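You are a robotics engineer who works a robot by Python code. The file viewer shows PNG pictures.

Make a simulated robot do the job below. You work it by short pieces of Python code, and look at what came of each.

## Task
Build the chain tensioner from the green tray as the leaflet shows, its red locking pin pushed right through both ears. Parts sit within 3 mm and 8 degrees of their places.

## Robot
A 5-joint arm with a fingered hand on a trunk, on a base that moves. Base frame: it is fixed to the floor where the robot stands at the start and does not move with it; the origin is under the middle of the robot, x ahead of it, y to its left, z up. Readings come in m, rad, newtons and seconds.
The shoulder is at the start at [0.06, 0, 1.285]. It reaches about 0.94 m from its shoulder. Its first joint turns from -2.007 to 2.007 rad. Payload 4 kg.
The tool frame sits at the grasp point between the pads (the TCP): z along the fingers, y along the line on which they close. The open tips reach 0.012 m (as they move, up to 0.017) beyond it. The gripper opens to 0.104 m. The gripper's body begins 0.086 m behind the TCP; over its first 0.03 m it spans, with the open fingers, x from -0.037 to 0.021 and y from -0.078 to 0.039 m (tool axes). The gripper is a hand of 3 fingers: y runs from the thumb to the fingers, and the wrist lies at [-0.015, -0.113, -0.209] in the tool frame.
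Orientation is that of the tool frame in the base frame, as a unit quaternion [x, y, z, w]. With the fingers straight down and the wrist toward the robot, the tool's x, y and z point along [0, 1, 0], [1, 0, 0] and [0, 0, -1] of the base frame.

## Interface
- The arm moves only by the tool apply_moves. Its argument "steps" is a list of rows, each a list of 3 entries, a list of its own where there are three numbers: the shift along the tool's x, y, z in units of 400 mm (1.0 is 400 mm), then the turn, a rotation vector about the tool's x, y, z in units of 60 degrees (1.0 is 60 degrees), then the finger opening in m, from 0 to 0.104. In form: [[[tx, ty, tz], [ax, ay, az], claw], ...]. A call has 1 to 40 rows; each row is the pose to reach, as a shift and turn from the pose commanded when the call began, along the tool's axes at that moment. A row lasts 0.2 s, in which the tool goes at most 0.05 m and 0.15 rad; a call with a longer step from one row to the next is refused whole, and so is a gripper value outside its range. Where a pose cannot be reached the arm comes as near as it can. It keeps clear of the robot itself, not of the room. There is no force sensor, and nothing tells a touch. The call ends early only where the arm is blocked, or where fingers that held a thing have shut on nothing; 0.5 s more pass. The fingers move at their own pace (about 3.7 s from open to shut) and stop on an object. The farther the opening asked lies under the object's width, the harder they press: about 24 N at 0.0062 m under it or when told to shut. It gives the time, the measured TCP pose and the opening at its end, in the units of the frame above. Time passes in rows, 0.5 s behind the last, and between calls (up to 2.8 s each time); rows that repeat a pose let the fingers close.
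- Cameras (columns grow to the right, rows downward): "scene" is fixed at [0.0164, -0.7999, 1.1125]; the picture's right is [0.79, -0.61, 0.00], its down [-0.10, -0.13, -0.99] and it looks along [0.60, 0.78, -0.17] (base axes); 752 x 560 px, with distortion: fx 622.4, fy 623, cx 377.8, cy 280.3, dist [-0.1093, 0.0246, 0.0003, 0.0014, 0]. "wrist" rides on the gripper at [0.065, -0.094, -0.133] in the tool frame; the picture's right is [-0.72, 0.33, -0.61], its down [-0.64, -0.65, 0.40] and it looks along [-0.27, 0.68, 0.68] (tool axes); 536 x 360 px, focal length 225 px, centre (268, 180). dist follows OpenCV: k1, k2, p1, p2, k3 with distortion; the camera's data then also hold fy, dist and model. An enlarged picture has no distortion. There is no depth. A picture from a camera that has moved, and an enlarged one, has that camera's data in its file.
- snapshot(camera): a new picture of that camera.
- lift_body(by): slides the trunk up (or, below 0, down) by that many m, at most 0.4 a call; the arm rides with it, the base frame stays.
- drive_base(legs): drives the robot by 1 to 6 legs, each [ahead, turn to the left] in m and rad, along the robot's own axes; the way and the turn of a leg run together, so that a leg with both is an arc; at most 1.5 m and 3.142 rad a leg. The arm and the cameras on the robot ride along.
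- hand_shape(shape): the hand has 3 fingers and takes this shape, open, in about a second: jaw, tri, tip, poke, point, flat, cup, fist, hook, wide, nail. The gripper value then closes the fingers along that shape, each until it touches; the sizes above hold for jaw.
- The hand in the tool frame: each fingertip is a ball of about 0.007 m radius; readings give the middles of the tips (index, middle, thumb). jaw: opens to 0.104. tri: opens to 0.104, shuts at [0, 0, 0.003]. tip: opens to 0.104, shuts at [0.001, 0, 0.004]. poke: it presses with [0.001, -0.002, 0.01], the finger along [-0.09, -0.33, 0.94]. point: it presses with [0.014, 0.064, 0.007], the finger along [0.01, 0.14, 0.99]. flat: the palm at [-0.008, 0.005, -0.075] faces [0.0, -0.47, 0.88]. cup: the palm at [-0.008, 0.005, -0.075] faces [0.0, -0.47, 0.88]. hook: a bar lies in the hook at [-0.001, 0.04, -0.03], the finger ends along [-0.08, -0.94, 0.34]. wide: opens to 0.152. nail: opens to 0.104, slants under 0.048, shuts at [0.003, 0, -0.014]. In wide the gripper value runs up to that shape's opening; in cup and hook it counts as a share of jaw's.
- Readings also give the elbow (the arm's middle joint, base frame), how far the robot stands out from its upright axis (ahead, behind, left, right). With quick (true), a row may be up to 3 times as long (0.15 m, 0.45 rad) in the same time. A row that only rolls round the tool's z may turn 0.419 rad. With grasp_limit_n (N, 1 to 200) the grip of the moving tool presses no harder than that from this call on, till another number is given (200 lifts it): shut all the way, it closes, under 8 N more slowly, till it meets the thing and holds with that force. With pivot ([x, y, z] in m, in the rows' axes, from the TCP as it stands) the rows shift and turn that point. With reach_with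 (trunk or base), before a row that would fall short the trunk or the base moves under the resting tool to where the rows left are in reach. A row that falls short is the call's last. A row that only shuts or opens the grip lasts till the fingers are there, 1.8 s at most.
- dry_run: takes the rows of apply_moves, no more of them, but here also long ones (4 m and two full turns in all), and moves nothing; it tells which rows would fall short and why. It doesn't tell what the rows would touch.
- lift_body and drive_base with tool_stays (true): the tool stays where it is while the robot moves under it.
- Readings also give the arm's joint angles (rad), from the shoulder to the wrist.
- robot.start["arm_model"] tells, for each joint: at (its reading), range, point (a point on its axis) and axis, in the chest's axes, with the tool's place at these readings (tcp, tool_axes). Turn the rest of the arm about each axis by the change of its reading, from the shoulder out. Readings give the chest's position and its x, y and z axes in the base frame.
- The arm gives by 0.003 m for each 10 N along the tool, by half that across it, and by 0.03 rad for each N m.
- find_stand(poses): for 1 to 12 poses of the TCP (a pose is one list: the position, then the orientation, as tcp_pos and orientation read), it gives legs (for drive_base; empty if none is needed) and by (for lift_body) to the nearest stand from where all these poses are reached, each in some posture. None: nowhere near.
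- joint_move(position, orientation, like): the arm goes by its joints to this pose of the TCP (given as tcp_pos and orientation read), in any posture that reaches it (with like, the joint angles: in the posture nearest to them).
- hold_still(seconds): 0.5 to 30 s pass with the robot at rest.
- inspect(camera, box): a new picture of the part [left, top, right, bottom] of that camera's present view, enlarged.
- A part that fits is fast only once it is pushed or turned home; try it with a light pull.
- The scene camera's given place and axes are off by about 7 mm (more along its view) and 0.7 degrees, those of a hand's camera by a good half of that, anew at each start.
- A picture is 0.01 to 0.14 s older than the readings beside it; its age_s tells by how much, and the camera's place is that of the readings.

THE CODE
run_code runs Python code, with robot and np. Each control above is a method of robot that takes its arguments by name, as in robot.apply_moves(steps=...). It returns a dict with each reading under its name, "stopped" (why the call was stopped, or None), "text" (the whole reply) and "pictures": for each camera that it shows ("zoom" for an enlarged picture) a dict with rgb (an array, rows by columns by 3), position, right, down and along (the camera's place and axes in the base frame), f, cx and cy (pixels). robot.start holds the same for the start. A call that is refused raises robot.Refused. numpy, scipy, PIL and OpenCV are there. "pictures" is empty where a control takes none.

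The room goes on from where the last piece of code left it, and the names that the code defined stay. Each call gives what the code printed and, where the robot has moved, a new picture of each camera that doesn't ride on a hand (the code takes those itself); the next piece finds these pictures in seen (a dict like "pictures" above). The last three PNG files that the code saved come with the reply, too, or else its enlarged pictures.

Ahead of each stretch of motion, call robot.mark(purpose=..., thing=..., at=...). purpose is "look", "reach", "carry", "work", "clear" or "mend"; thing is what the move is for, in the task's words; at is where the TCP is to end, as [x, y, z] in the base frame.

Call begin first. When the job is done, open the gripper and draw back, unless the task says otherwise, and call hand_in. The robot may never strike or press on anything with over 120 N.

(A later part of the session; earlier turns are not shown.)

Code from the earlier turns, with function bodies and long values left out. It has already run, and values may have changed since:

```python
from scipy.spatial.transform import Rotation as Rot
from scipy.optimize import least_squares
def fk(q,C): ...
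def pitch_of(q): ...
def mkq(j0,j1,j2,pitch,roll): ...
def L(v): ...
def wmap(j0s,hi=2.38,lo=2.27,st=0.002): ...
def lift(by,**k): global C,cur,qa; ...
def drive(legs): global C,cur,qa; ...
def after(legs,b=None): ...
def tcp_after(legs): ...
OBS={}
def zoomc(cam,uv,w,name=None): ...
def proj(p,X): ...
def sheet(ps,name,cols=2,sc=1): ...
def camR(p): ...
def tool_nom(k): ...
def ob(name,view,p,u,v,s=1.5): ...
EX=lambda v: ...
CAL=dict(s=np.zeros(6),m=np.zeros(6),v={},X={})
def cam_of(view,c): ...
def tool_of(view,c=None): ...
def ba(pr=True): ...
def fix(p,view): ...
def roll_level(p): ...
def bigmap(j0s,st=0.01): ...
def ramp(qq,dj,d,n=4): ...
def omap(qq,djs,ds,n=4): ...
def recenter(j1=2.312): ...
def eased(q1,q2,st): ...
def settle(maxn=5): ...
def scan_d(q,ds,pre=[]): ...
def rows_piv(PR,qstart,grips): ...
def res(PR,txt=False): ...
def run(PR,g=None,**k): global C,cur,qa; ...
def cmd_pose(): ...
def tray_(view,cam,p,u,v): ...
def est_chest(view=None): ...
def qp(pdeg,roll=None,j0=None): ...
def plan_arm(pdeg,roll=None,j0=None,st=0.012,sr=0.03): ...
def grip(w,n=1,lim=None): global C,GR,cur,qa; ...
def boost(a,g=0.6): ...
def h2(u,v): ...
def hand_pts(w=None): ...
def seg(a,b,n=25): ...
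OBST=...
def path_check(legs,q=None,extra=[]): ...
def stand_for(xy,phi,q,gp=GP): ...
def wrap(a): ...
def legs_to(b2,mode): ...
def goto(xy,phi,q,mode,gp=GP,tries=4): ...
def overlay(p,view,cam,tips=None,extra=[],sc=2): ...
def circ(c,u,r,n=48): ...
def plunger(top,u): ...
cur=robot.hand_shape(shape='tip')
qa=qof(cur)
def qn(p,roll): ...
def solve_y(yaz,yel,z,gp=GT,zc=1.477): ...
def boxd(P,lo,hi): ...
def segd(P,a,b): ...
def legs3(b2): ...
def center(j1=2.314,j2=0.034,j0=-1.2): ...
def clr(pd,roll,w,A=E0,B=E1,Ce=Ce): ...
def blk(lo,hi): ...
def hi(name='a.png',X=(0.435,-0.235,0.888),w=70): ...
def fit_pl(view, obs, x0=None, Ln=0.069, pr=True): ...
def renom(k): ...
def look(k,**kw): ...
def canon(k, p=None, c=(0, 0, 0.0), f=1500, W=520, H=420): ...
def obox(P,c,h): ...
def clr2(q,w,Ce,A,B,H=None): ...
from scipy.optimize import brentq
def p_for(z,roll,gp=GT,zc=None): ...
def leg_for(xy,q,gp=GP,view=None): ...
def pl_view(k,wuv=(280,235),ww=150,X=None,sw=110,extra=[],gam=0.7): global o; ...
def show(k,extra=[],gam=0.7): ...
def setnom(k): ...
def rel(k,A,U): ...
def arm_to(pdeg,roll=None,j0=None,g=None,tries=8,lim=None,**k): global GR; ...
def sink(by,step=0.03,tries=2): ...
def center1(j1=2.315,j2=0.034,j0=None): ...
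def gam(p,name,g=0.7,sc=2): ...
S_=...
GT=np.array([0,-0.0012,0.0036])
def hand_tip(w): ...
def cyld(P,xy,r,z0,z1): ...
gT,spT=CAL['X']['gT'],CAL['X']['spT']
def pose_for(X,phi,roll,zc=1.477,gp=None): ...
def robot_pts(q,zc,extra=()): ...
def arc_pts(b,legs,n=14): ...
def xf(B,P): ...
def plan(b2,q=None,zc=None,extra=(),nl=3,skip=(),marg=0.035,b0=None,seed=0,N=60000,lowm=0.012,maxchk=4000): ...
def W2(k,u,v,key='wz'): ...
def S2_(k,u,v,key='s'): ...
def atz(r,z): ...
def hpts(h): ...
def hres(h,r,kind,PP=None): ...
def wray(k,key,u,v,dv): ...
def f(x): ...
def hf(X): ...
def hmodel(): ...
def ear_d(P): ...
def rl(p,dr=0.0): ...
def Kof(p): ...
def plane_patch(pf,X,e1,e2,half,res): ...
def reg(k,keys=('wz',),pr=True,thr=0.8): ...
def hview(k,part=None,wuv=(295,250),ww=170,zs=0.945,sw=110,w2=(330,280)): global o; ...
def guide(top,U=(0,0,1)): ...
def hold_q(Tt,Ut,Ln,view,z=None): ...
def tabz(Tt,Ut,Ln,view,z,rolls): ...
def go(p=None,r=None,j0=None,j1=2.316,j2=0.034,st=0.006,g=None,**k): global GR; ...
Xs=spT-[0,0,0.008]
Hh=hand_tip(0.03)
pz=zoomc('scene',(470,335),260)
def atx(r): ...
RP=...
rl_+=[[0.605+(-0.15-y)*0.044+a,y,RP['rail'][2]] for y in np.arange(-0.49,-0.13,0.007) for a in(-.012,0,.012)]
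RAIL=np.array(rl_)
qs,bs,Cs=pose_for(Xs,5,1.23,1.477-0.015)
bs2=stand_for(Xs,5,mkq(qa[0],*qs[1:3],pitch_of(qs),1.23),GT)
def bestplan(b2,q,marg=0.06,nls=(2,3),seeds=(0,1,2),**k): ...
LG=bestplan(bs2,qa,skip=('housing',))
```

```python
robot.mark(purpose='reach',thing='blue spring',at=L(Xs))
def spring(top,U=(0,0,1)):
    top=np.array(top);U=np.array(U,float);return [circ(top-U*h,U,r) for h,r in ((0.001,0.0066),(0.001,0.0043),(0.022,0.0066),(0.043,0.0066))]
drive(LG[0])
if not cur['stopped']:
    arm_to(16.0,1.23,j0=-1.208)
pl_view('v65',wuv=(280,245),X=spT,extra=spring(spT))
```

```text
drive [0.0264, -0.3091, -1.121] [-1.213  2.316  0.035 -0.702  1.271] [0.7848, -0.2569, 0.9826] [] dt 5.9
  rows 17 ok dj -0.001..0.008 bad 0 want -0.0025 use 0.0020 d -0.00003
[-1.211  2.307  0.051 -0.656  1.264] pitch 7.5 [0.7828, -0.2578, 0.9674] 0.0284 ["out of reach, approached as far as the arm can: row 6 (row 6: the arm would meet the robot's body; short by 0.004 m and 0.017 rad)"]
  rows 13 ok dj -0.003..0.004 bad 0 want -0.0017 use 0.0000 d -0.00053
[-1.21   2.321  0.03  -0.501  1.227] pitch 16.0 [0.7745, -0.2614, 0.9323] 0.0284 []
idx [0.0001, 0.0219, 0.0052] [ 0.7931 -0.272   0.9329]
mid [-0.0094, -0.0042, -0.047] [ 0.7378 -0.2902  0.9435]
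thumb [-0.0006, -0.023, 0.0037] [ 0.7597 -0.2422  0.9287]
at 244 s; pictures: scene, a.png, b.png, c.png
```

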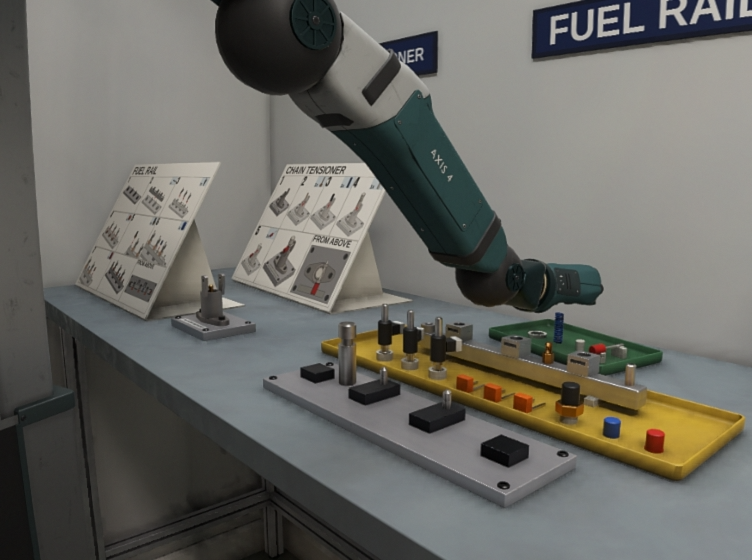

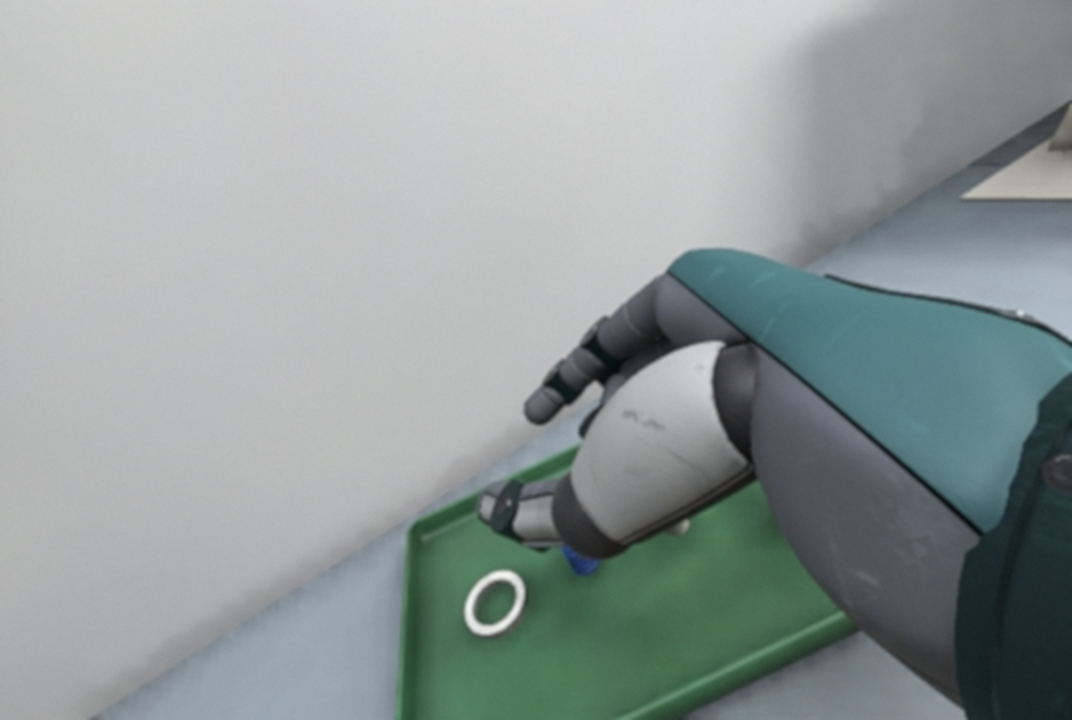

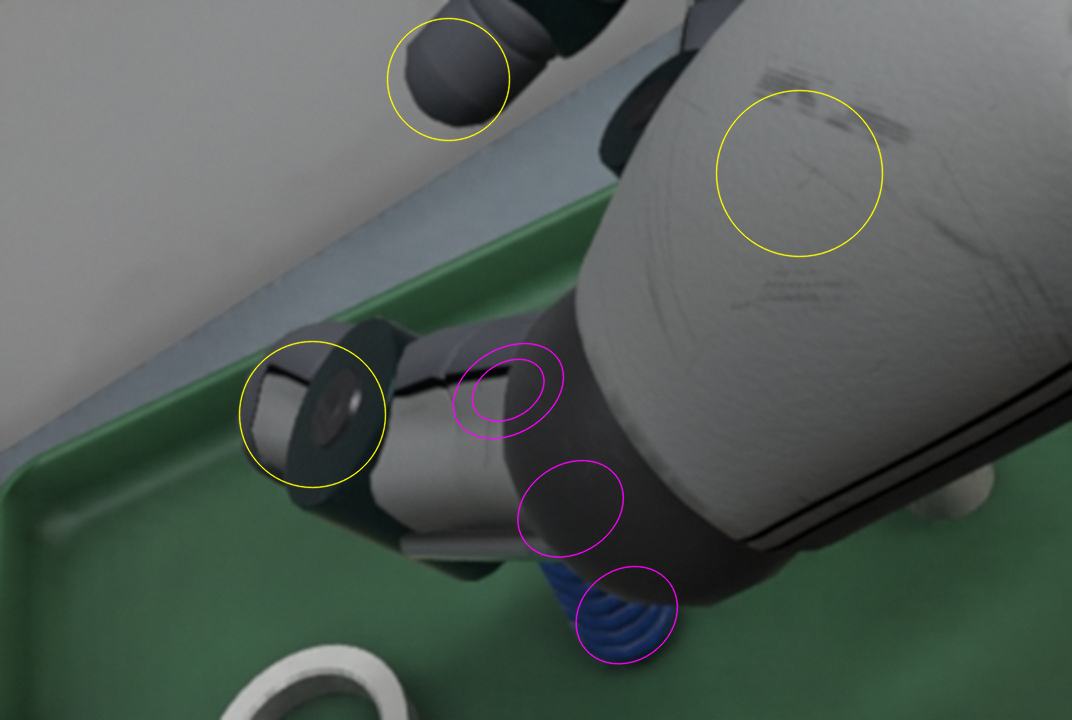

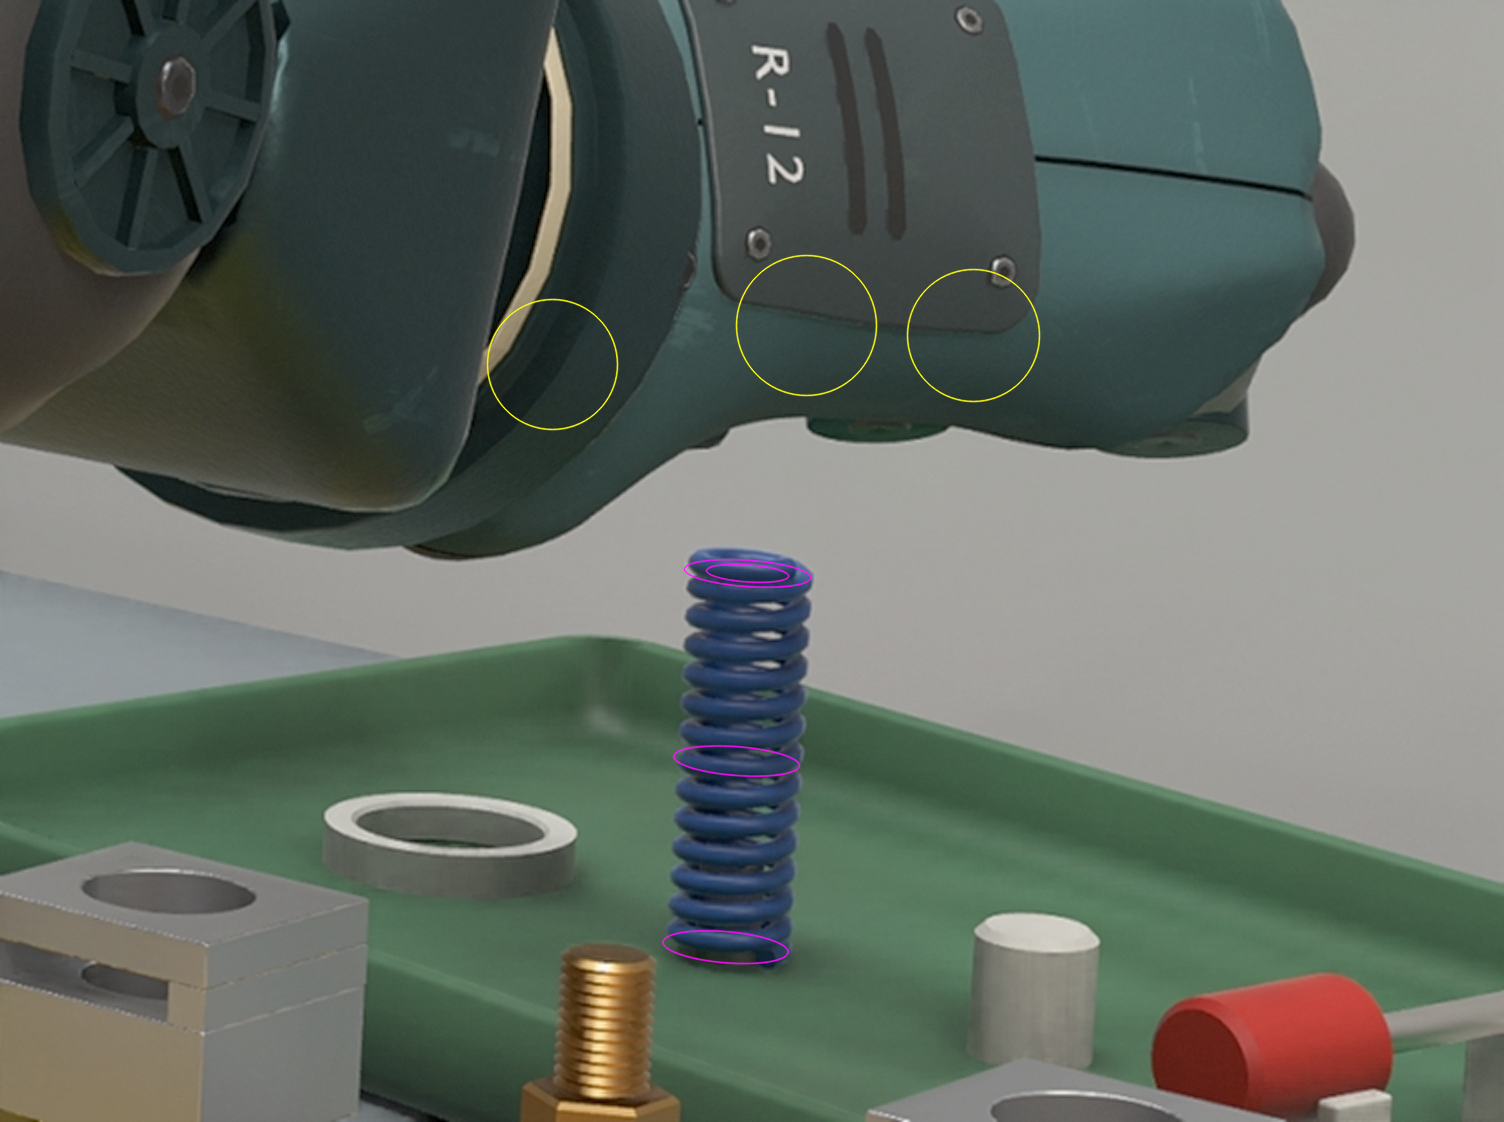

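```python
GS=np.array([0.0005,-0.0005,0.0038])
def rel(view,X,q=None):
    pt,Rt=tool_of(view)
    if q is not None:
        Ce=est_chest(view);dR=Rt@fk(qa,Ce)[1].T;pt,Rt=fk(q,Ce);Rt=dR@Rt
    P=pt+Rt@GS;e=np.array(X)-P;y=Rt[:,1].copy();y[2]=0;y/=np.linalg.norm(y);z=np.cross([0,0,1],y);az=cur['robot x, y, heading'][2]-qa[0]
    print('pinch',P,'target is: along y %.4f, ahead %.4f | radial %.4f left %.4f | dz %.4f'%(e@y,e@z,e[:2]@[np.cos(az),np.sin(az)],e[:2]@[-np.sin(az),np.cos(az)],e[2]));return e[:2]@[np.cos(az),np.sin(az)],e[:2]@[-np.sin(az),np.cos(az)]
er,el=rel('v65',Xs,qp(20.8,1.23))
go(20.8,1.23,j0=qa[0]-el/0.7,j1=2.315,st=0.01)
pl_view('v66',wuv=(280,245),X=spT,extra=spring(spT));rel('v66',Xs)
```

```text
pinch [ 0.7701 -0.2578  0.9129] target is: along y 0.0028, ahead -0.0010 | radial 0.0011 left -0.0028 | dz -0.0127
[-1.206  2.313  0.037 -0.415  1.23 ] pitch 20.9 [0.7713, -0.2632, 0.9167] 0.0284 []
idx [0.0001, 0.0219, 0.0052] [ 0.7901 -0.2752  0.9148]
mid [-0.0094, -0.0042, -0.047] [ 0.7359 -0.293   0.9301]
thumb [-0.0006, -0.023, 0.0037] [ 0.7567 -0.2452  0.9133]
pinch [ 0.7733 -0.2604  0.915 ] target is: along y -0.0013, ahead -0.0013 | radial -0.0018 left 0.0001 | dz -0.0148
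at 247 s; pictures: scene, a.png, b.png, c.png
```

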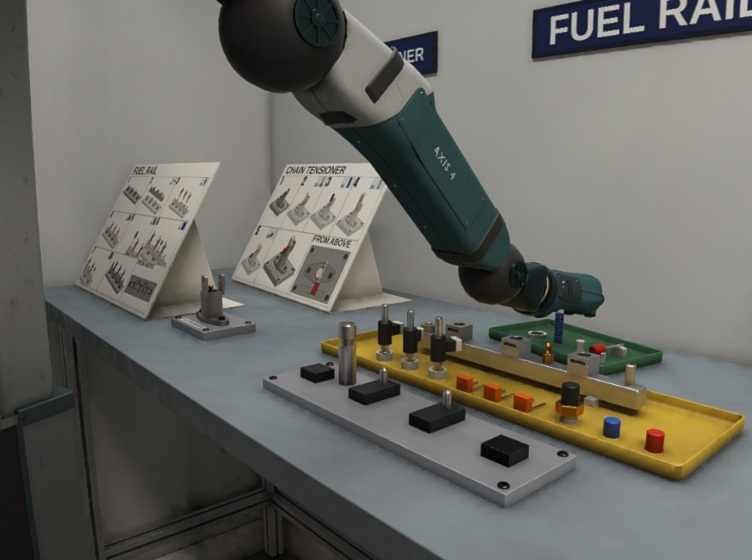

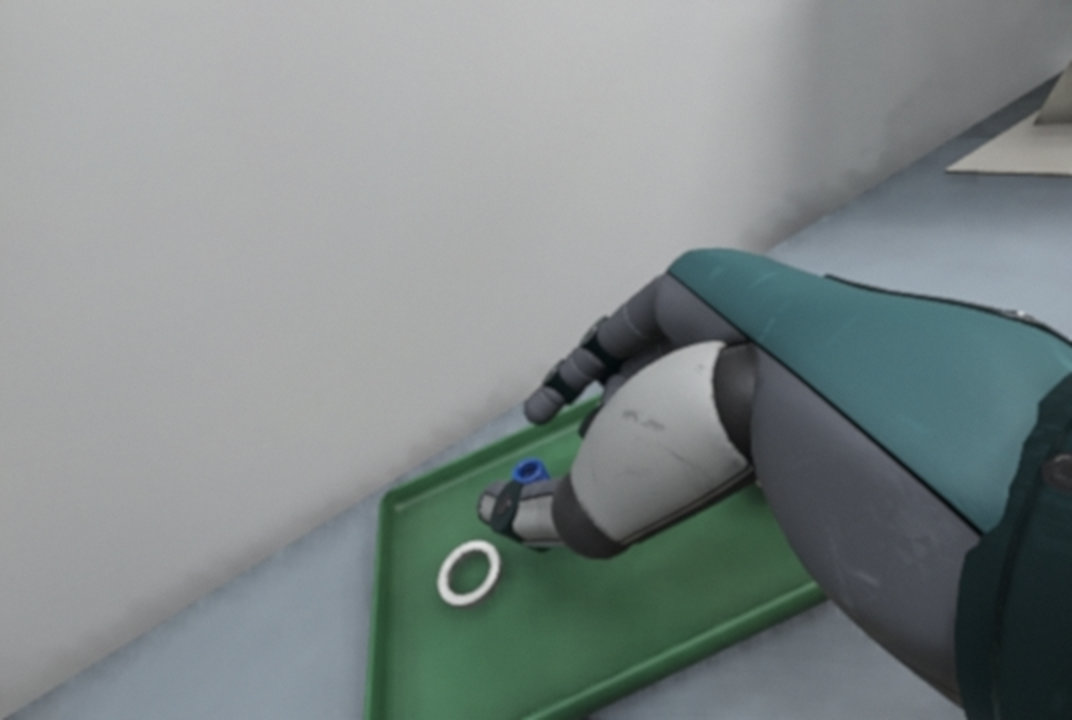

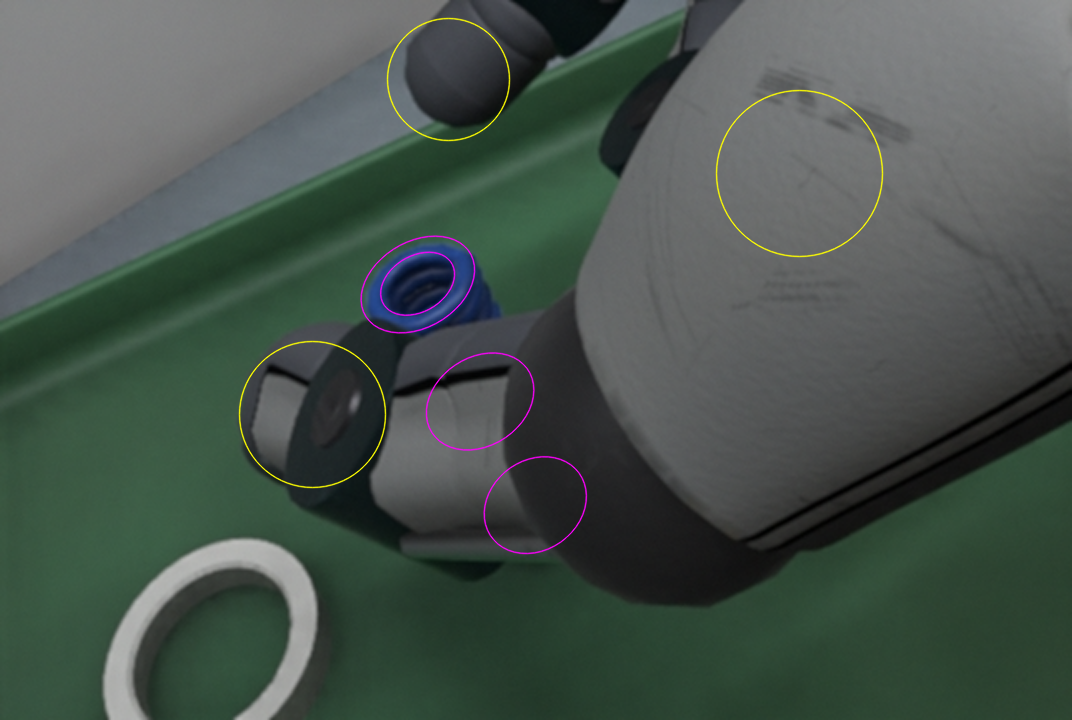

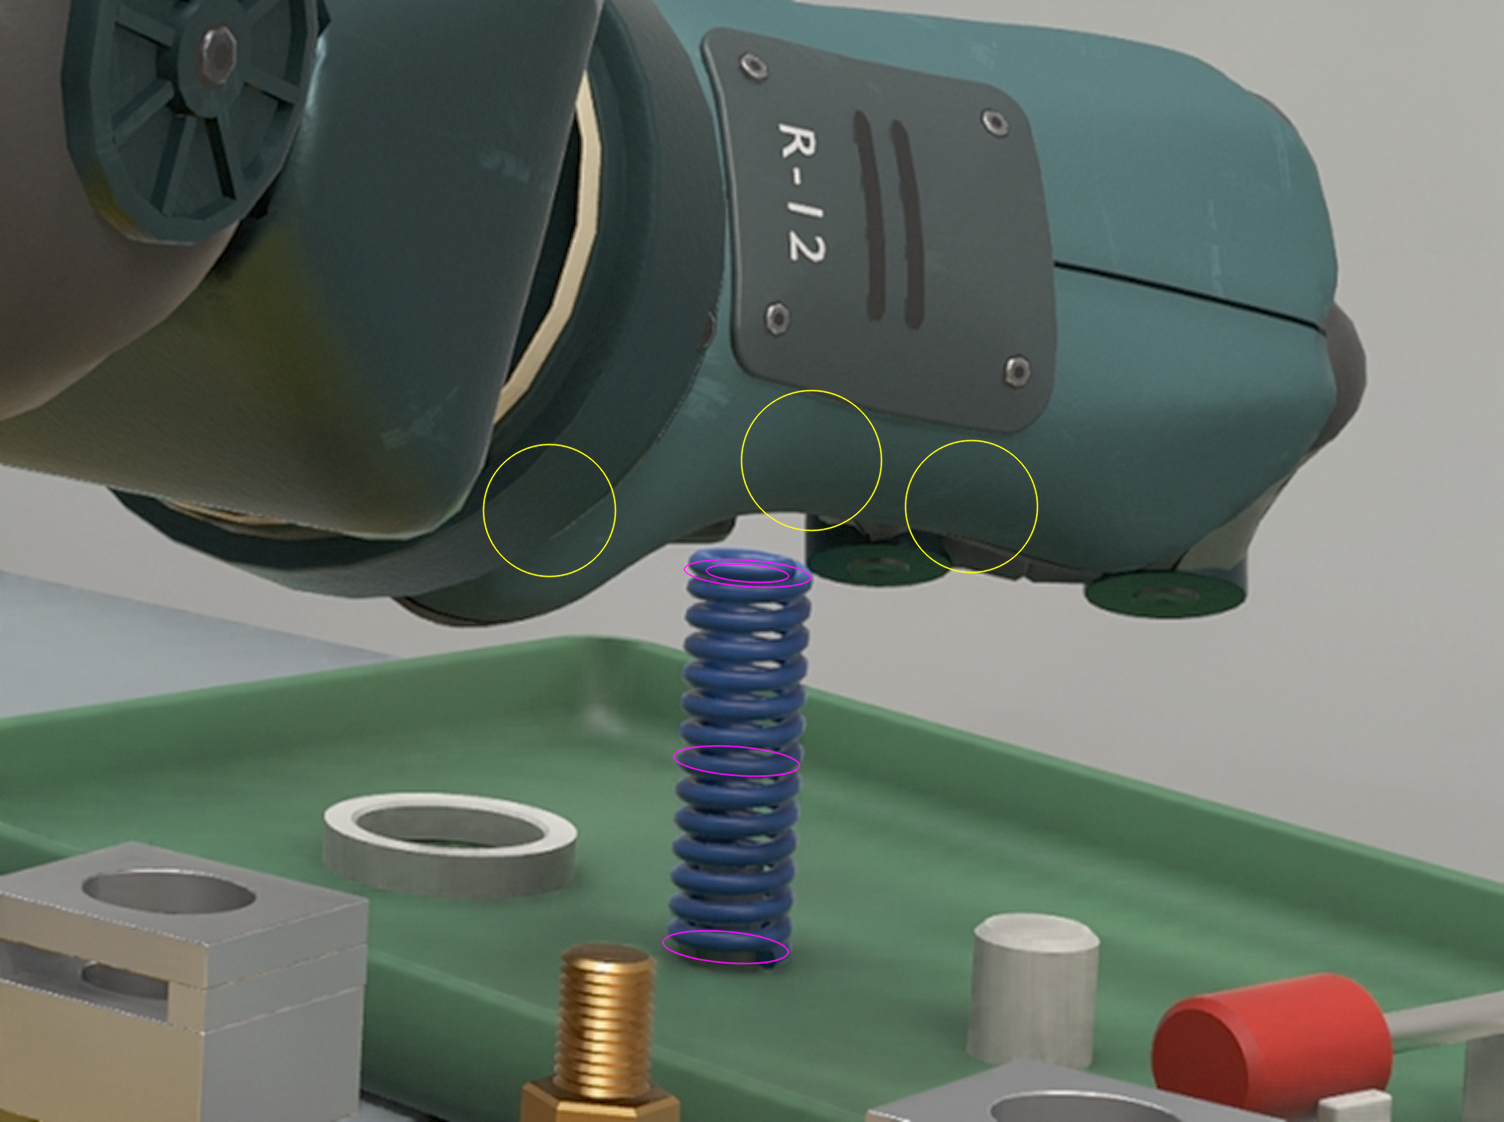

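```python
def fitview(k,wobs,sobs,pri=(0.002,0.002,0.001)):
    tool_of(k);SRs=[(Pt,S2_(k,u,v)) for Pt,u,v in sobs]
    def f(d):
        d=np.r_[d,0,0,0];r=[]
        for X,u,v in wobs:oo,dd=wray(k,'wz',u,v,d);r+=list(np.cross(X-oo,dd/np.linalg.norm(dd)))
        p,R=OBS[k]['nom']
        for Pt,(oo,dd) in SRs:r+=list(np.cross(p+d[:3]+R@np.array(Pt)-oo,dd/np.linalg.norm(dd)))
        return np.r_[np.array(r)/0.0005,d[:3]/pri]
    s=least_squares(f,np.zeros(3),x_scale=1e-3);CAL['v'][k]=np.r_[s.x,0,0,0];print('dv',s.x,(s.fun[:-3]*0.5).round(2))
pt,Rt=tool_of('v66');print((proj(fix(OBS['v66']['s'],'S'),pt+Rt@S_[0])+0.5)*2-0.5)
DIPm=np.array([-0.0183,0.0033,-0.0329]);PIPm=np.array([-0.0209,0.0321,-0.0314])
fitview('v66',[(spT-[0,0,0.0003],421,287)],[(DIPm,877,566),(PIPm,1165,596)])
rel('v66',Xs)
```

```text
[1001.2688  379.1048]
dv [ 0.0012 -0.0001  0.0009] [-0.19 -0.34 -0.19  0.19 -0.31 -0.08  0.01 -0.14 -0.31]
pinch [ 0.7744 -0.2605  0.9159] target is: along y -0.0022, ahead -0.0020 | radial -0.0030 left 0.0003 | dz -0.0158
at 247 s; pictures: none, as the robot has not moved
```

```python
lg=leg_for(Xs,qa,GS,'v66');print(lg)
drive([lg])
if not cur['stopped']:lift(-0.015)
pl_view('v67',wuv=(280,240),X=spT-[0,0,0.005],extra=spring(spT));rel('v67',Xs)
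```

```text
error radial -0.0030 left 0.0003  z 0.9159
[-0.0079 -0.0095]
drive [0.0222, -0.2997, -1.131] [-1.204  2.311  0.038 -0.415  1.229] [0.7691, -0.2644, 0.9166] [] dt 1.2
lift -0.015 [-1.204  2.311  0.037 -0.415  1.229] [0.7691, -0.2637, 0.9016] [0.0246, -0.3015, 1.4621] [-0.975, 0.015] []
idx [0.0001, 0.0219, 0.0052] [ 0.7882 -0.2755  0.9007]
mid [-0.0094, -0.0042, -0.047] [ 0.7338 -0.2927  0.916 ]
thumb [-0.0006, -0.023, 0.0037] [ 0.7551 -0.2452  0.8991]
pinch [ 0.7716 -0.2605  0.9009] target is: along y -0.0001, ahead -0.0001 | radial -0.0001 left 0.0000 | dz -0.0007
at 249 s; pictures: scene, a.png, b.png, c.png
```

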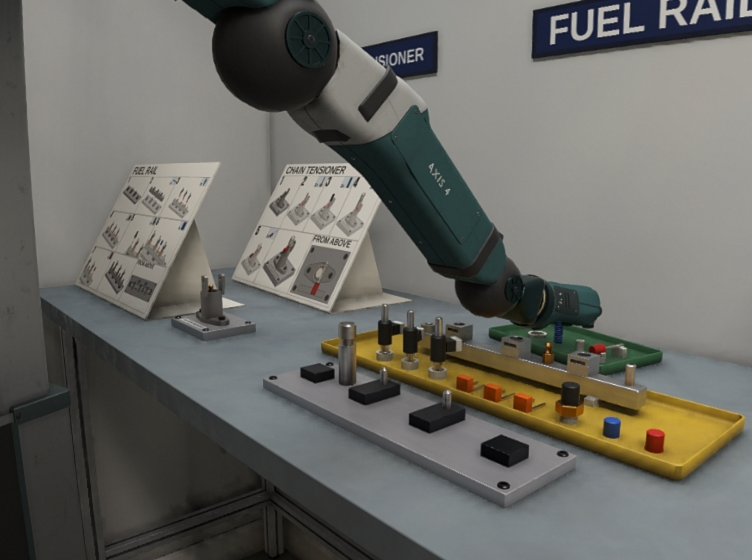

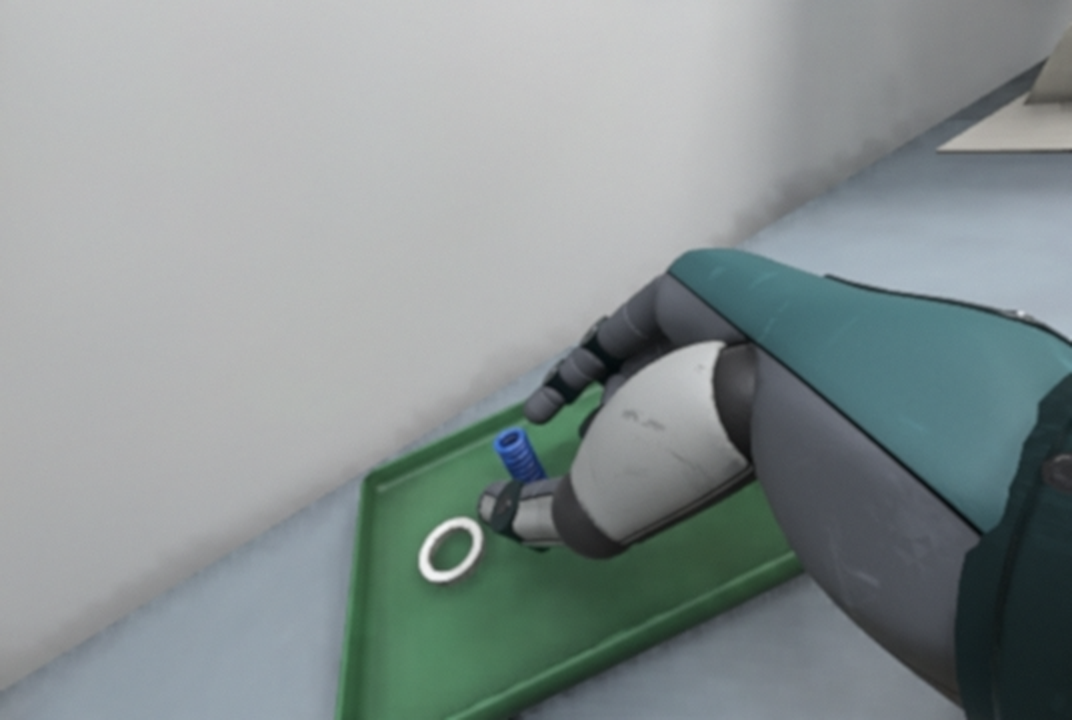

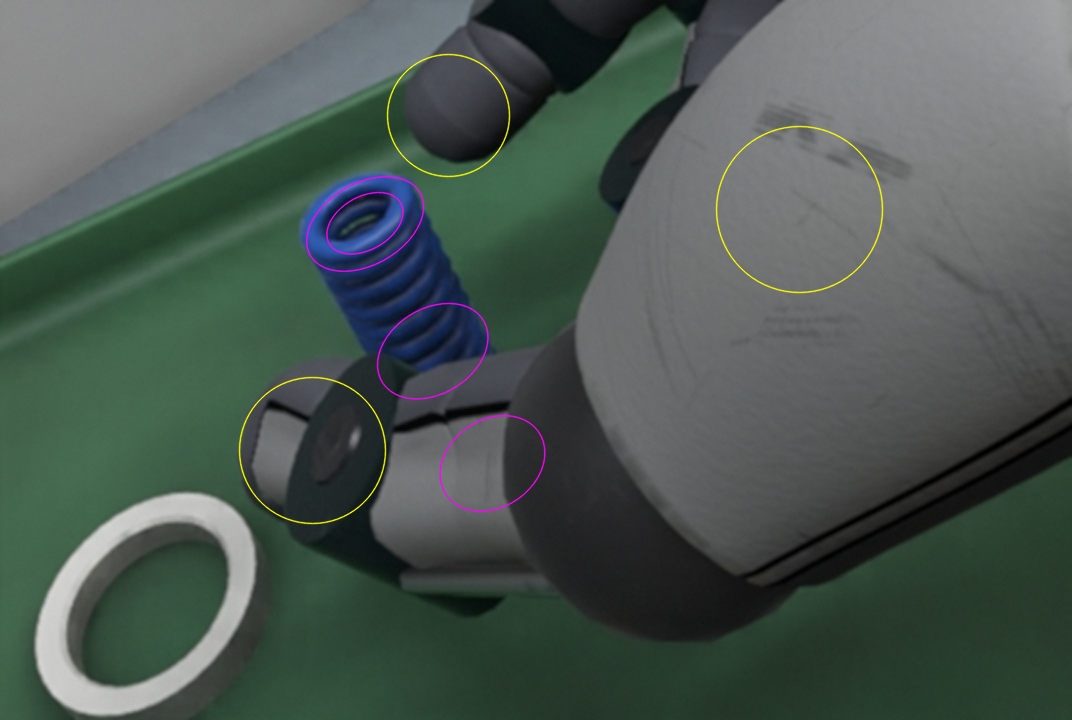

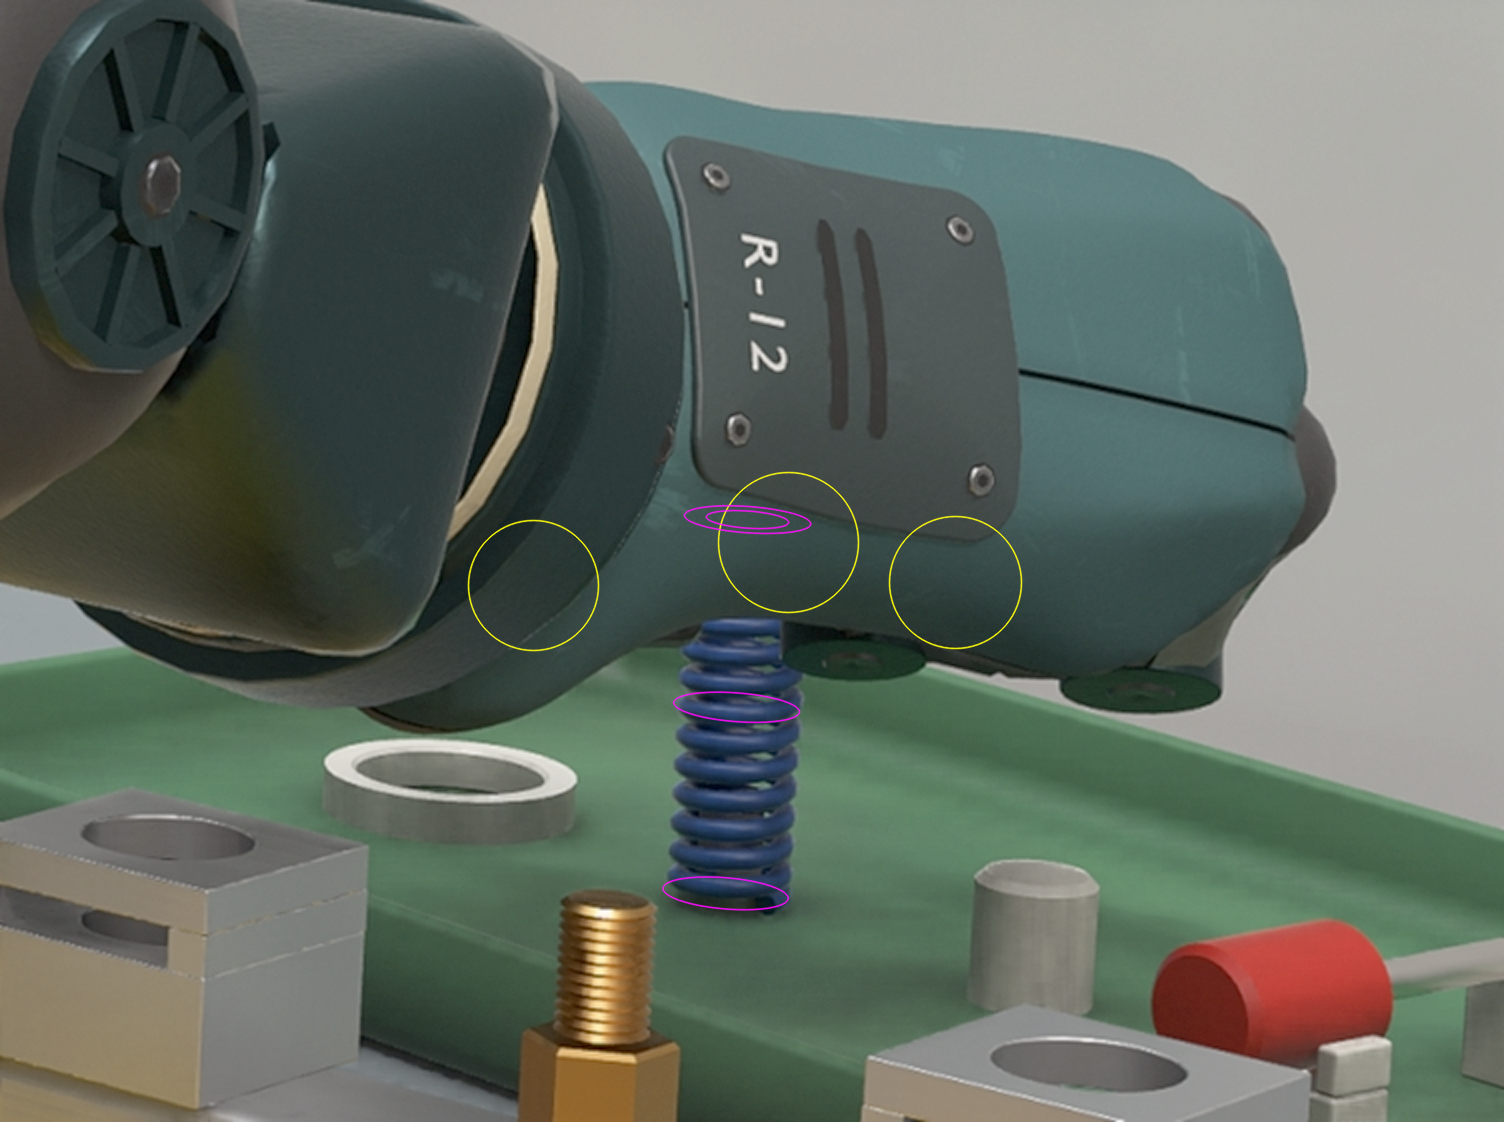

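```python
fitview('v67',[(spT-[0,0,0.0003],361,216)],[(DIPm,855,659),(PIPm,1141,690)])
er,el=rel('v67',Xs)
if np.hypot(er,el)<0.0013:
    grip(0.0,2,lim=3)
    pl_view('v68',wuv=(280,240),X=spT-[0,0,0.005],extra=spring(spT))
```

```text
dv [ 0.0006 -0.0003 -0.0002] [-0.22 -0.47 -0.25  0.13 -0.28 -0.23 -0.04 -0.05 -0.24]
pinch [ 0.7722 -0.2609  0.9007] target is: along y -0.0008, ahead -0.0003 | radial -0.0007 left 0.0004 | dz -0.0006
grip 0.001 [[0.0014, 0.0048, 0.0042], [-0.0089, -0.0035, -0.0523], [-0.0013, -0.0177, 0.004]] [-1.204  2.295  0.072 -0.433  1.229] [0.7692, -0.2642, 0.9015] [] 250.7
idx [0.0014, 0.0048, 0.0042] [ 0.7753 -0.2644  0.9013]
mid [-0.0089, -0.0035, -0.0523] [ 0.7305 -0.297   0.9185]
thumb [-0.0013, -0.0177, 0.004] [ 0.7583 -0.2497  0.8982]
at 251 s; pictures: scene, a.png, b.png, c.png
```

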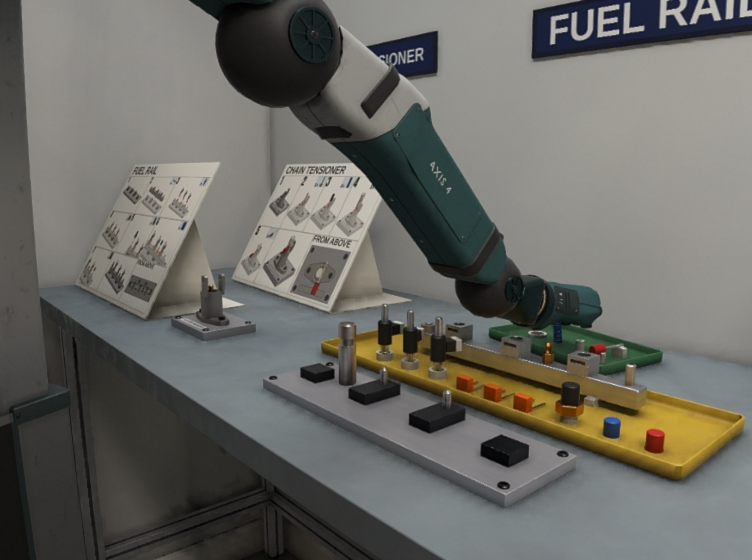

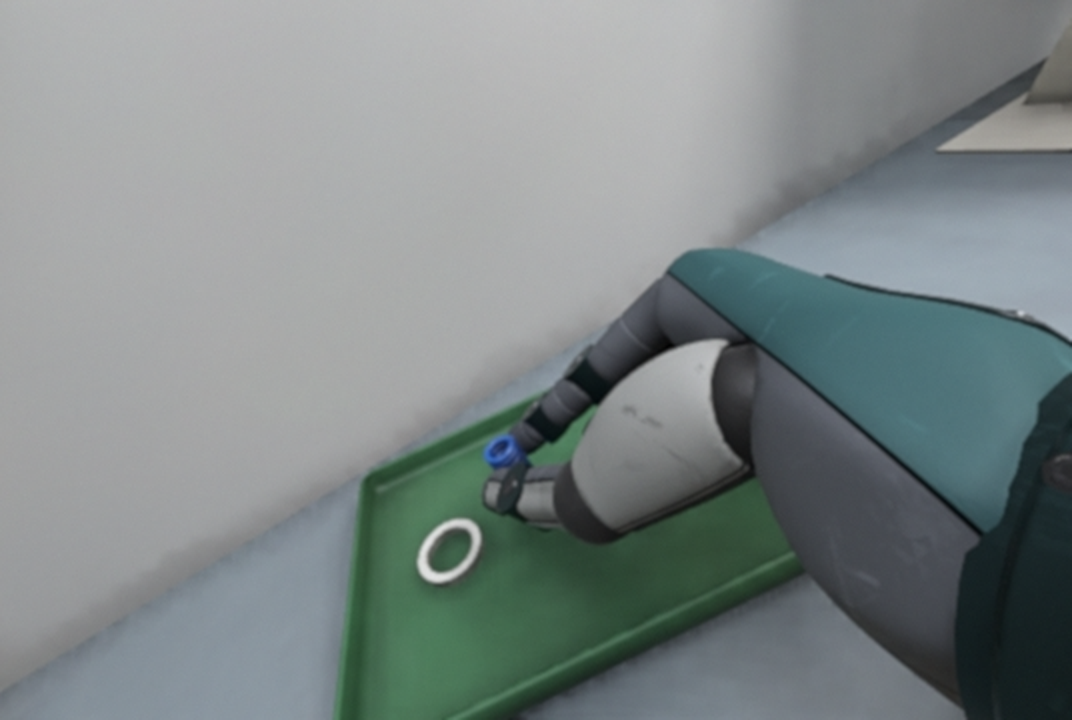

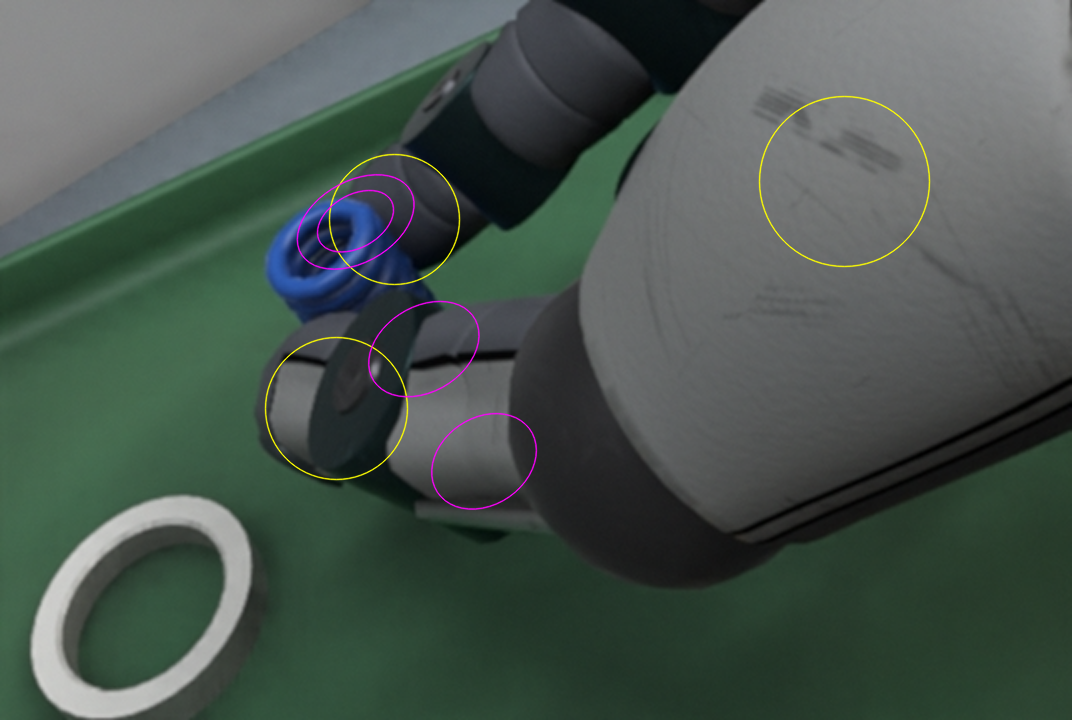

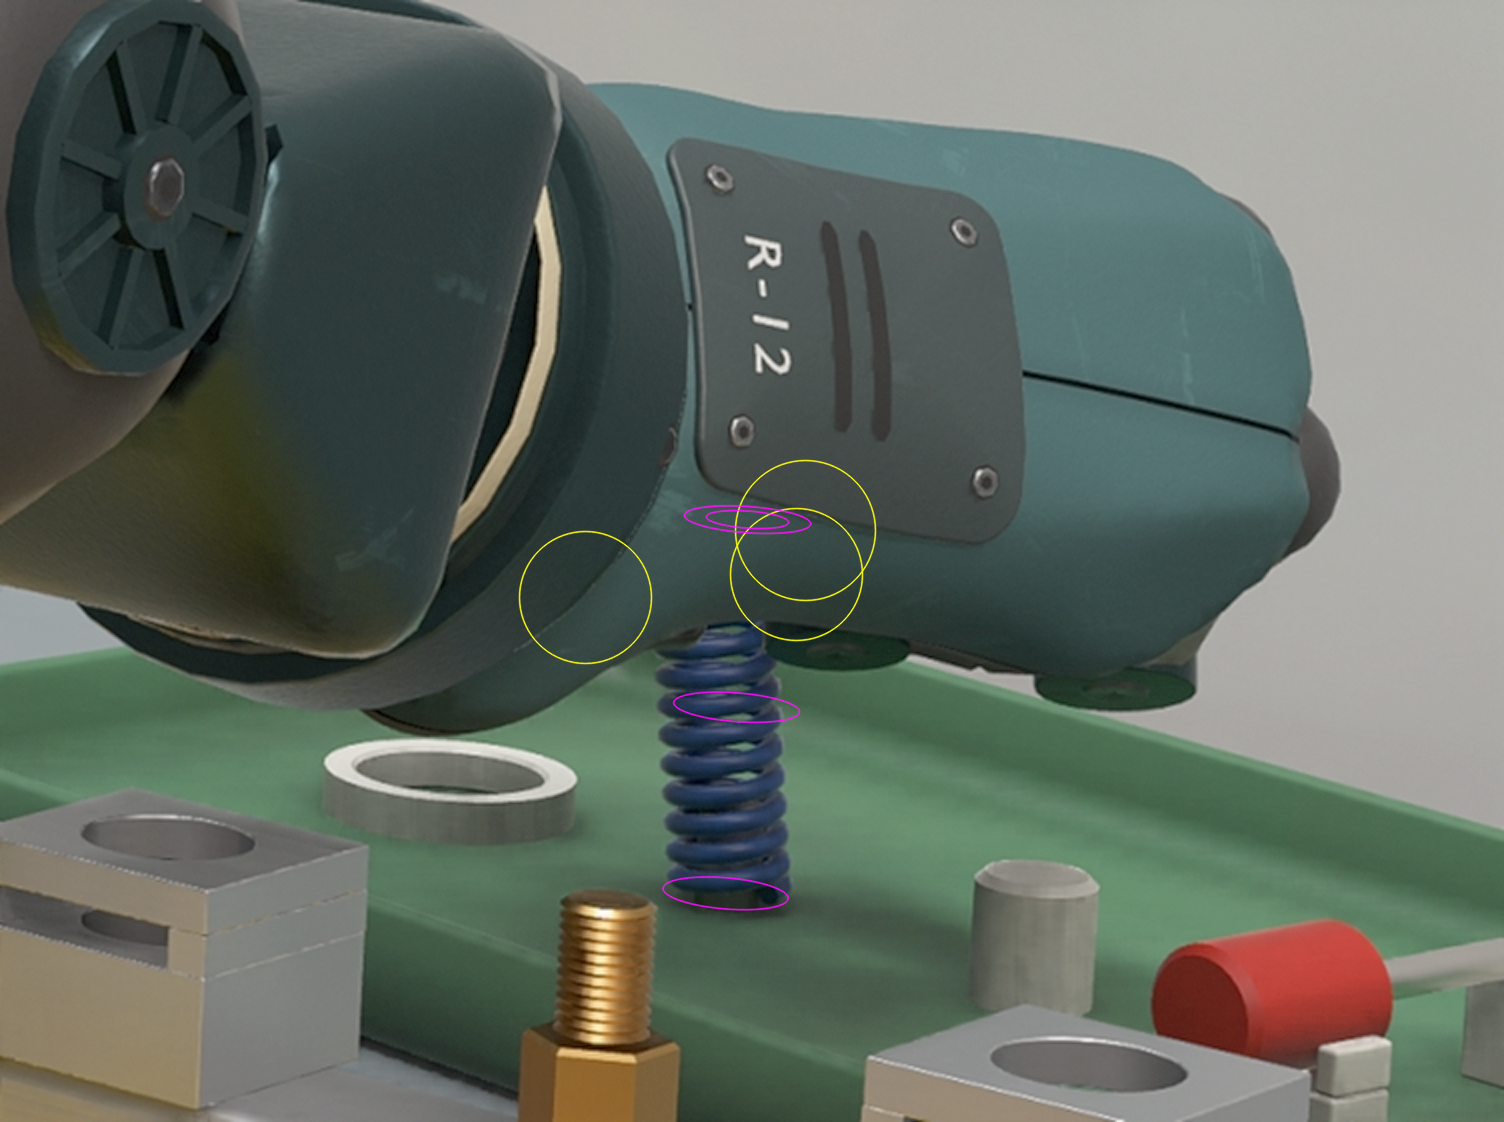

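```python
RG=atz(W2('v67',148,604),0.8675);print(RG)
fitview('v68',[(RG,143,608)],[])
pt0,R0=tool_of('v67');oo,dd=S2_('v67',982,480);dd/=np.linalg.norm(dd);Xsw=pt0+R0@S_[0];Xsw=oo+dd*((Xsw-oo)@dd);SW=R0.T@(Xsw-pt0)
fitview('v68',[(RG,143,608)],[(SW,986,482)])
T,U=fit_pl('v68',[('w',322,245,'c',0.0005,0),('w',283,298,'s',0,0.0066),('w',415,268,'s',0,0.0066),('s',656,677,'s',0,0.0066),('s',780,688,'s',0,0.0066),('s',666,852,'s',0,0.0066),('s',790,865,'s',0,0.0066),('s',728,893,'c',0.044,0)],[0.77,-0.256,0.908,0,0],Ln=0.044)
show('v68',spring(T,U))
gam(zoomc('wrist',(255,232),60),'a.png')
```

```text
[ 0.7786 -0.2178  0.8675]
dv [ 0.0012 -0.0003  0.0003] [0.   0.1  0.03]
dv [ 0.0012 -0.0002  0.0002] [ 0.04  0.16  0.08 -0.02  0.06  0.09]
res [ 0.01 -0.07  0.01 -0.19 -0.11  0.01 -0.25 -0.21 -0.   -0.02  0.05  0.04]
top [ 0.7704 -0.2564  0.9089] bottom [ 0.772  -0.2606  0.8651] az 110.7 el 84.3 lowest 0.8641642234063421
tool: top [ 0.009  -0.005   0.0019] axis [ 0.8994 -0.0543 -0.4336]
  tip along -0.0084 off 0.0013 side 0.0093
  tip along -0.0095 off 0.0026 side -0.0133
at 251 s; pictures: b.png, c.png, a.png
```

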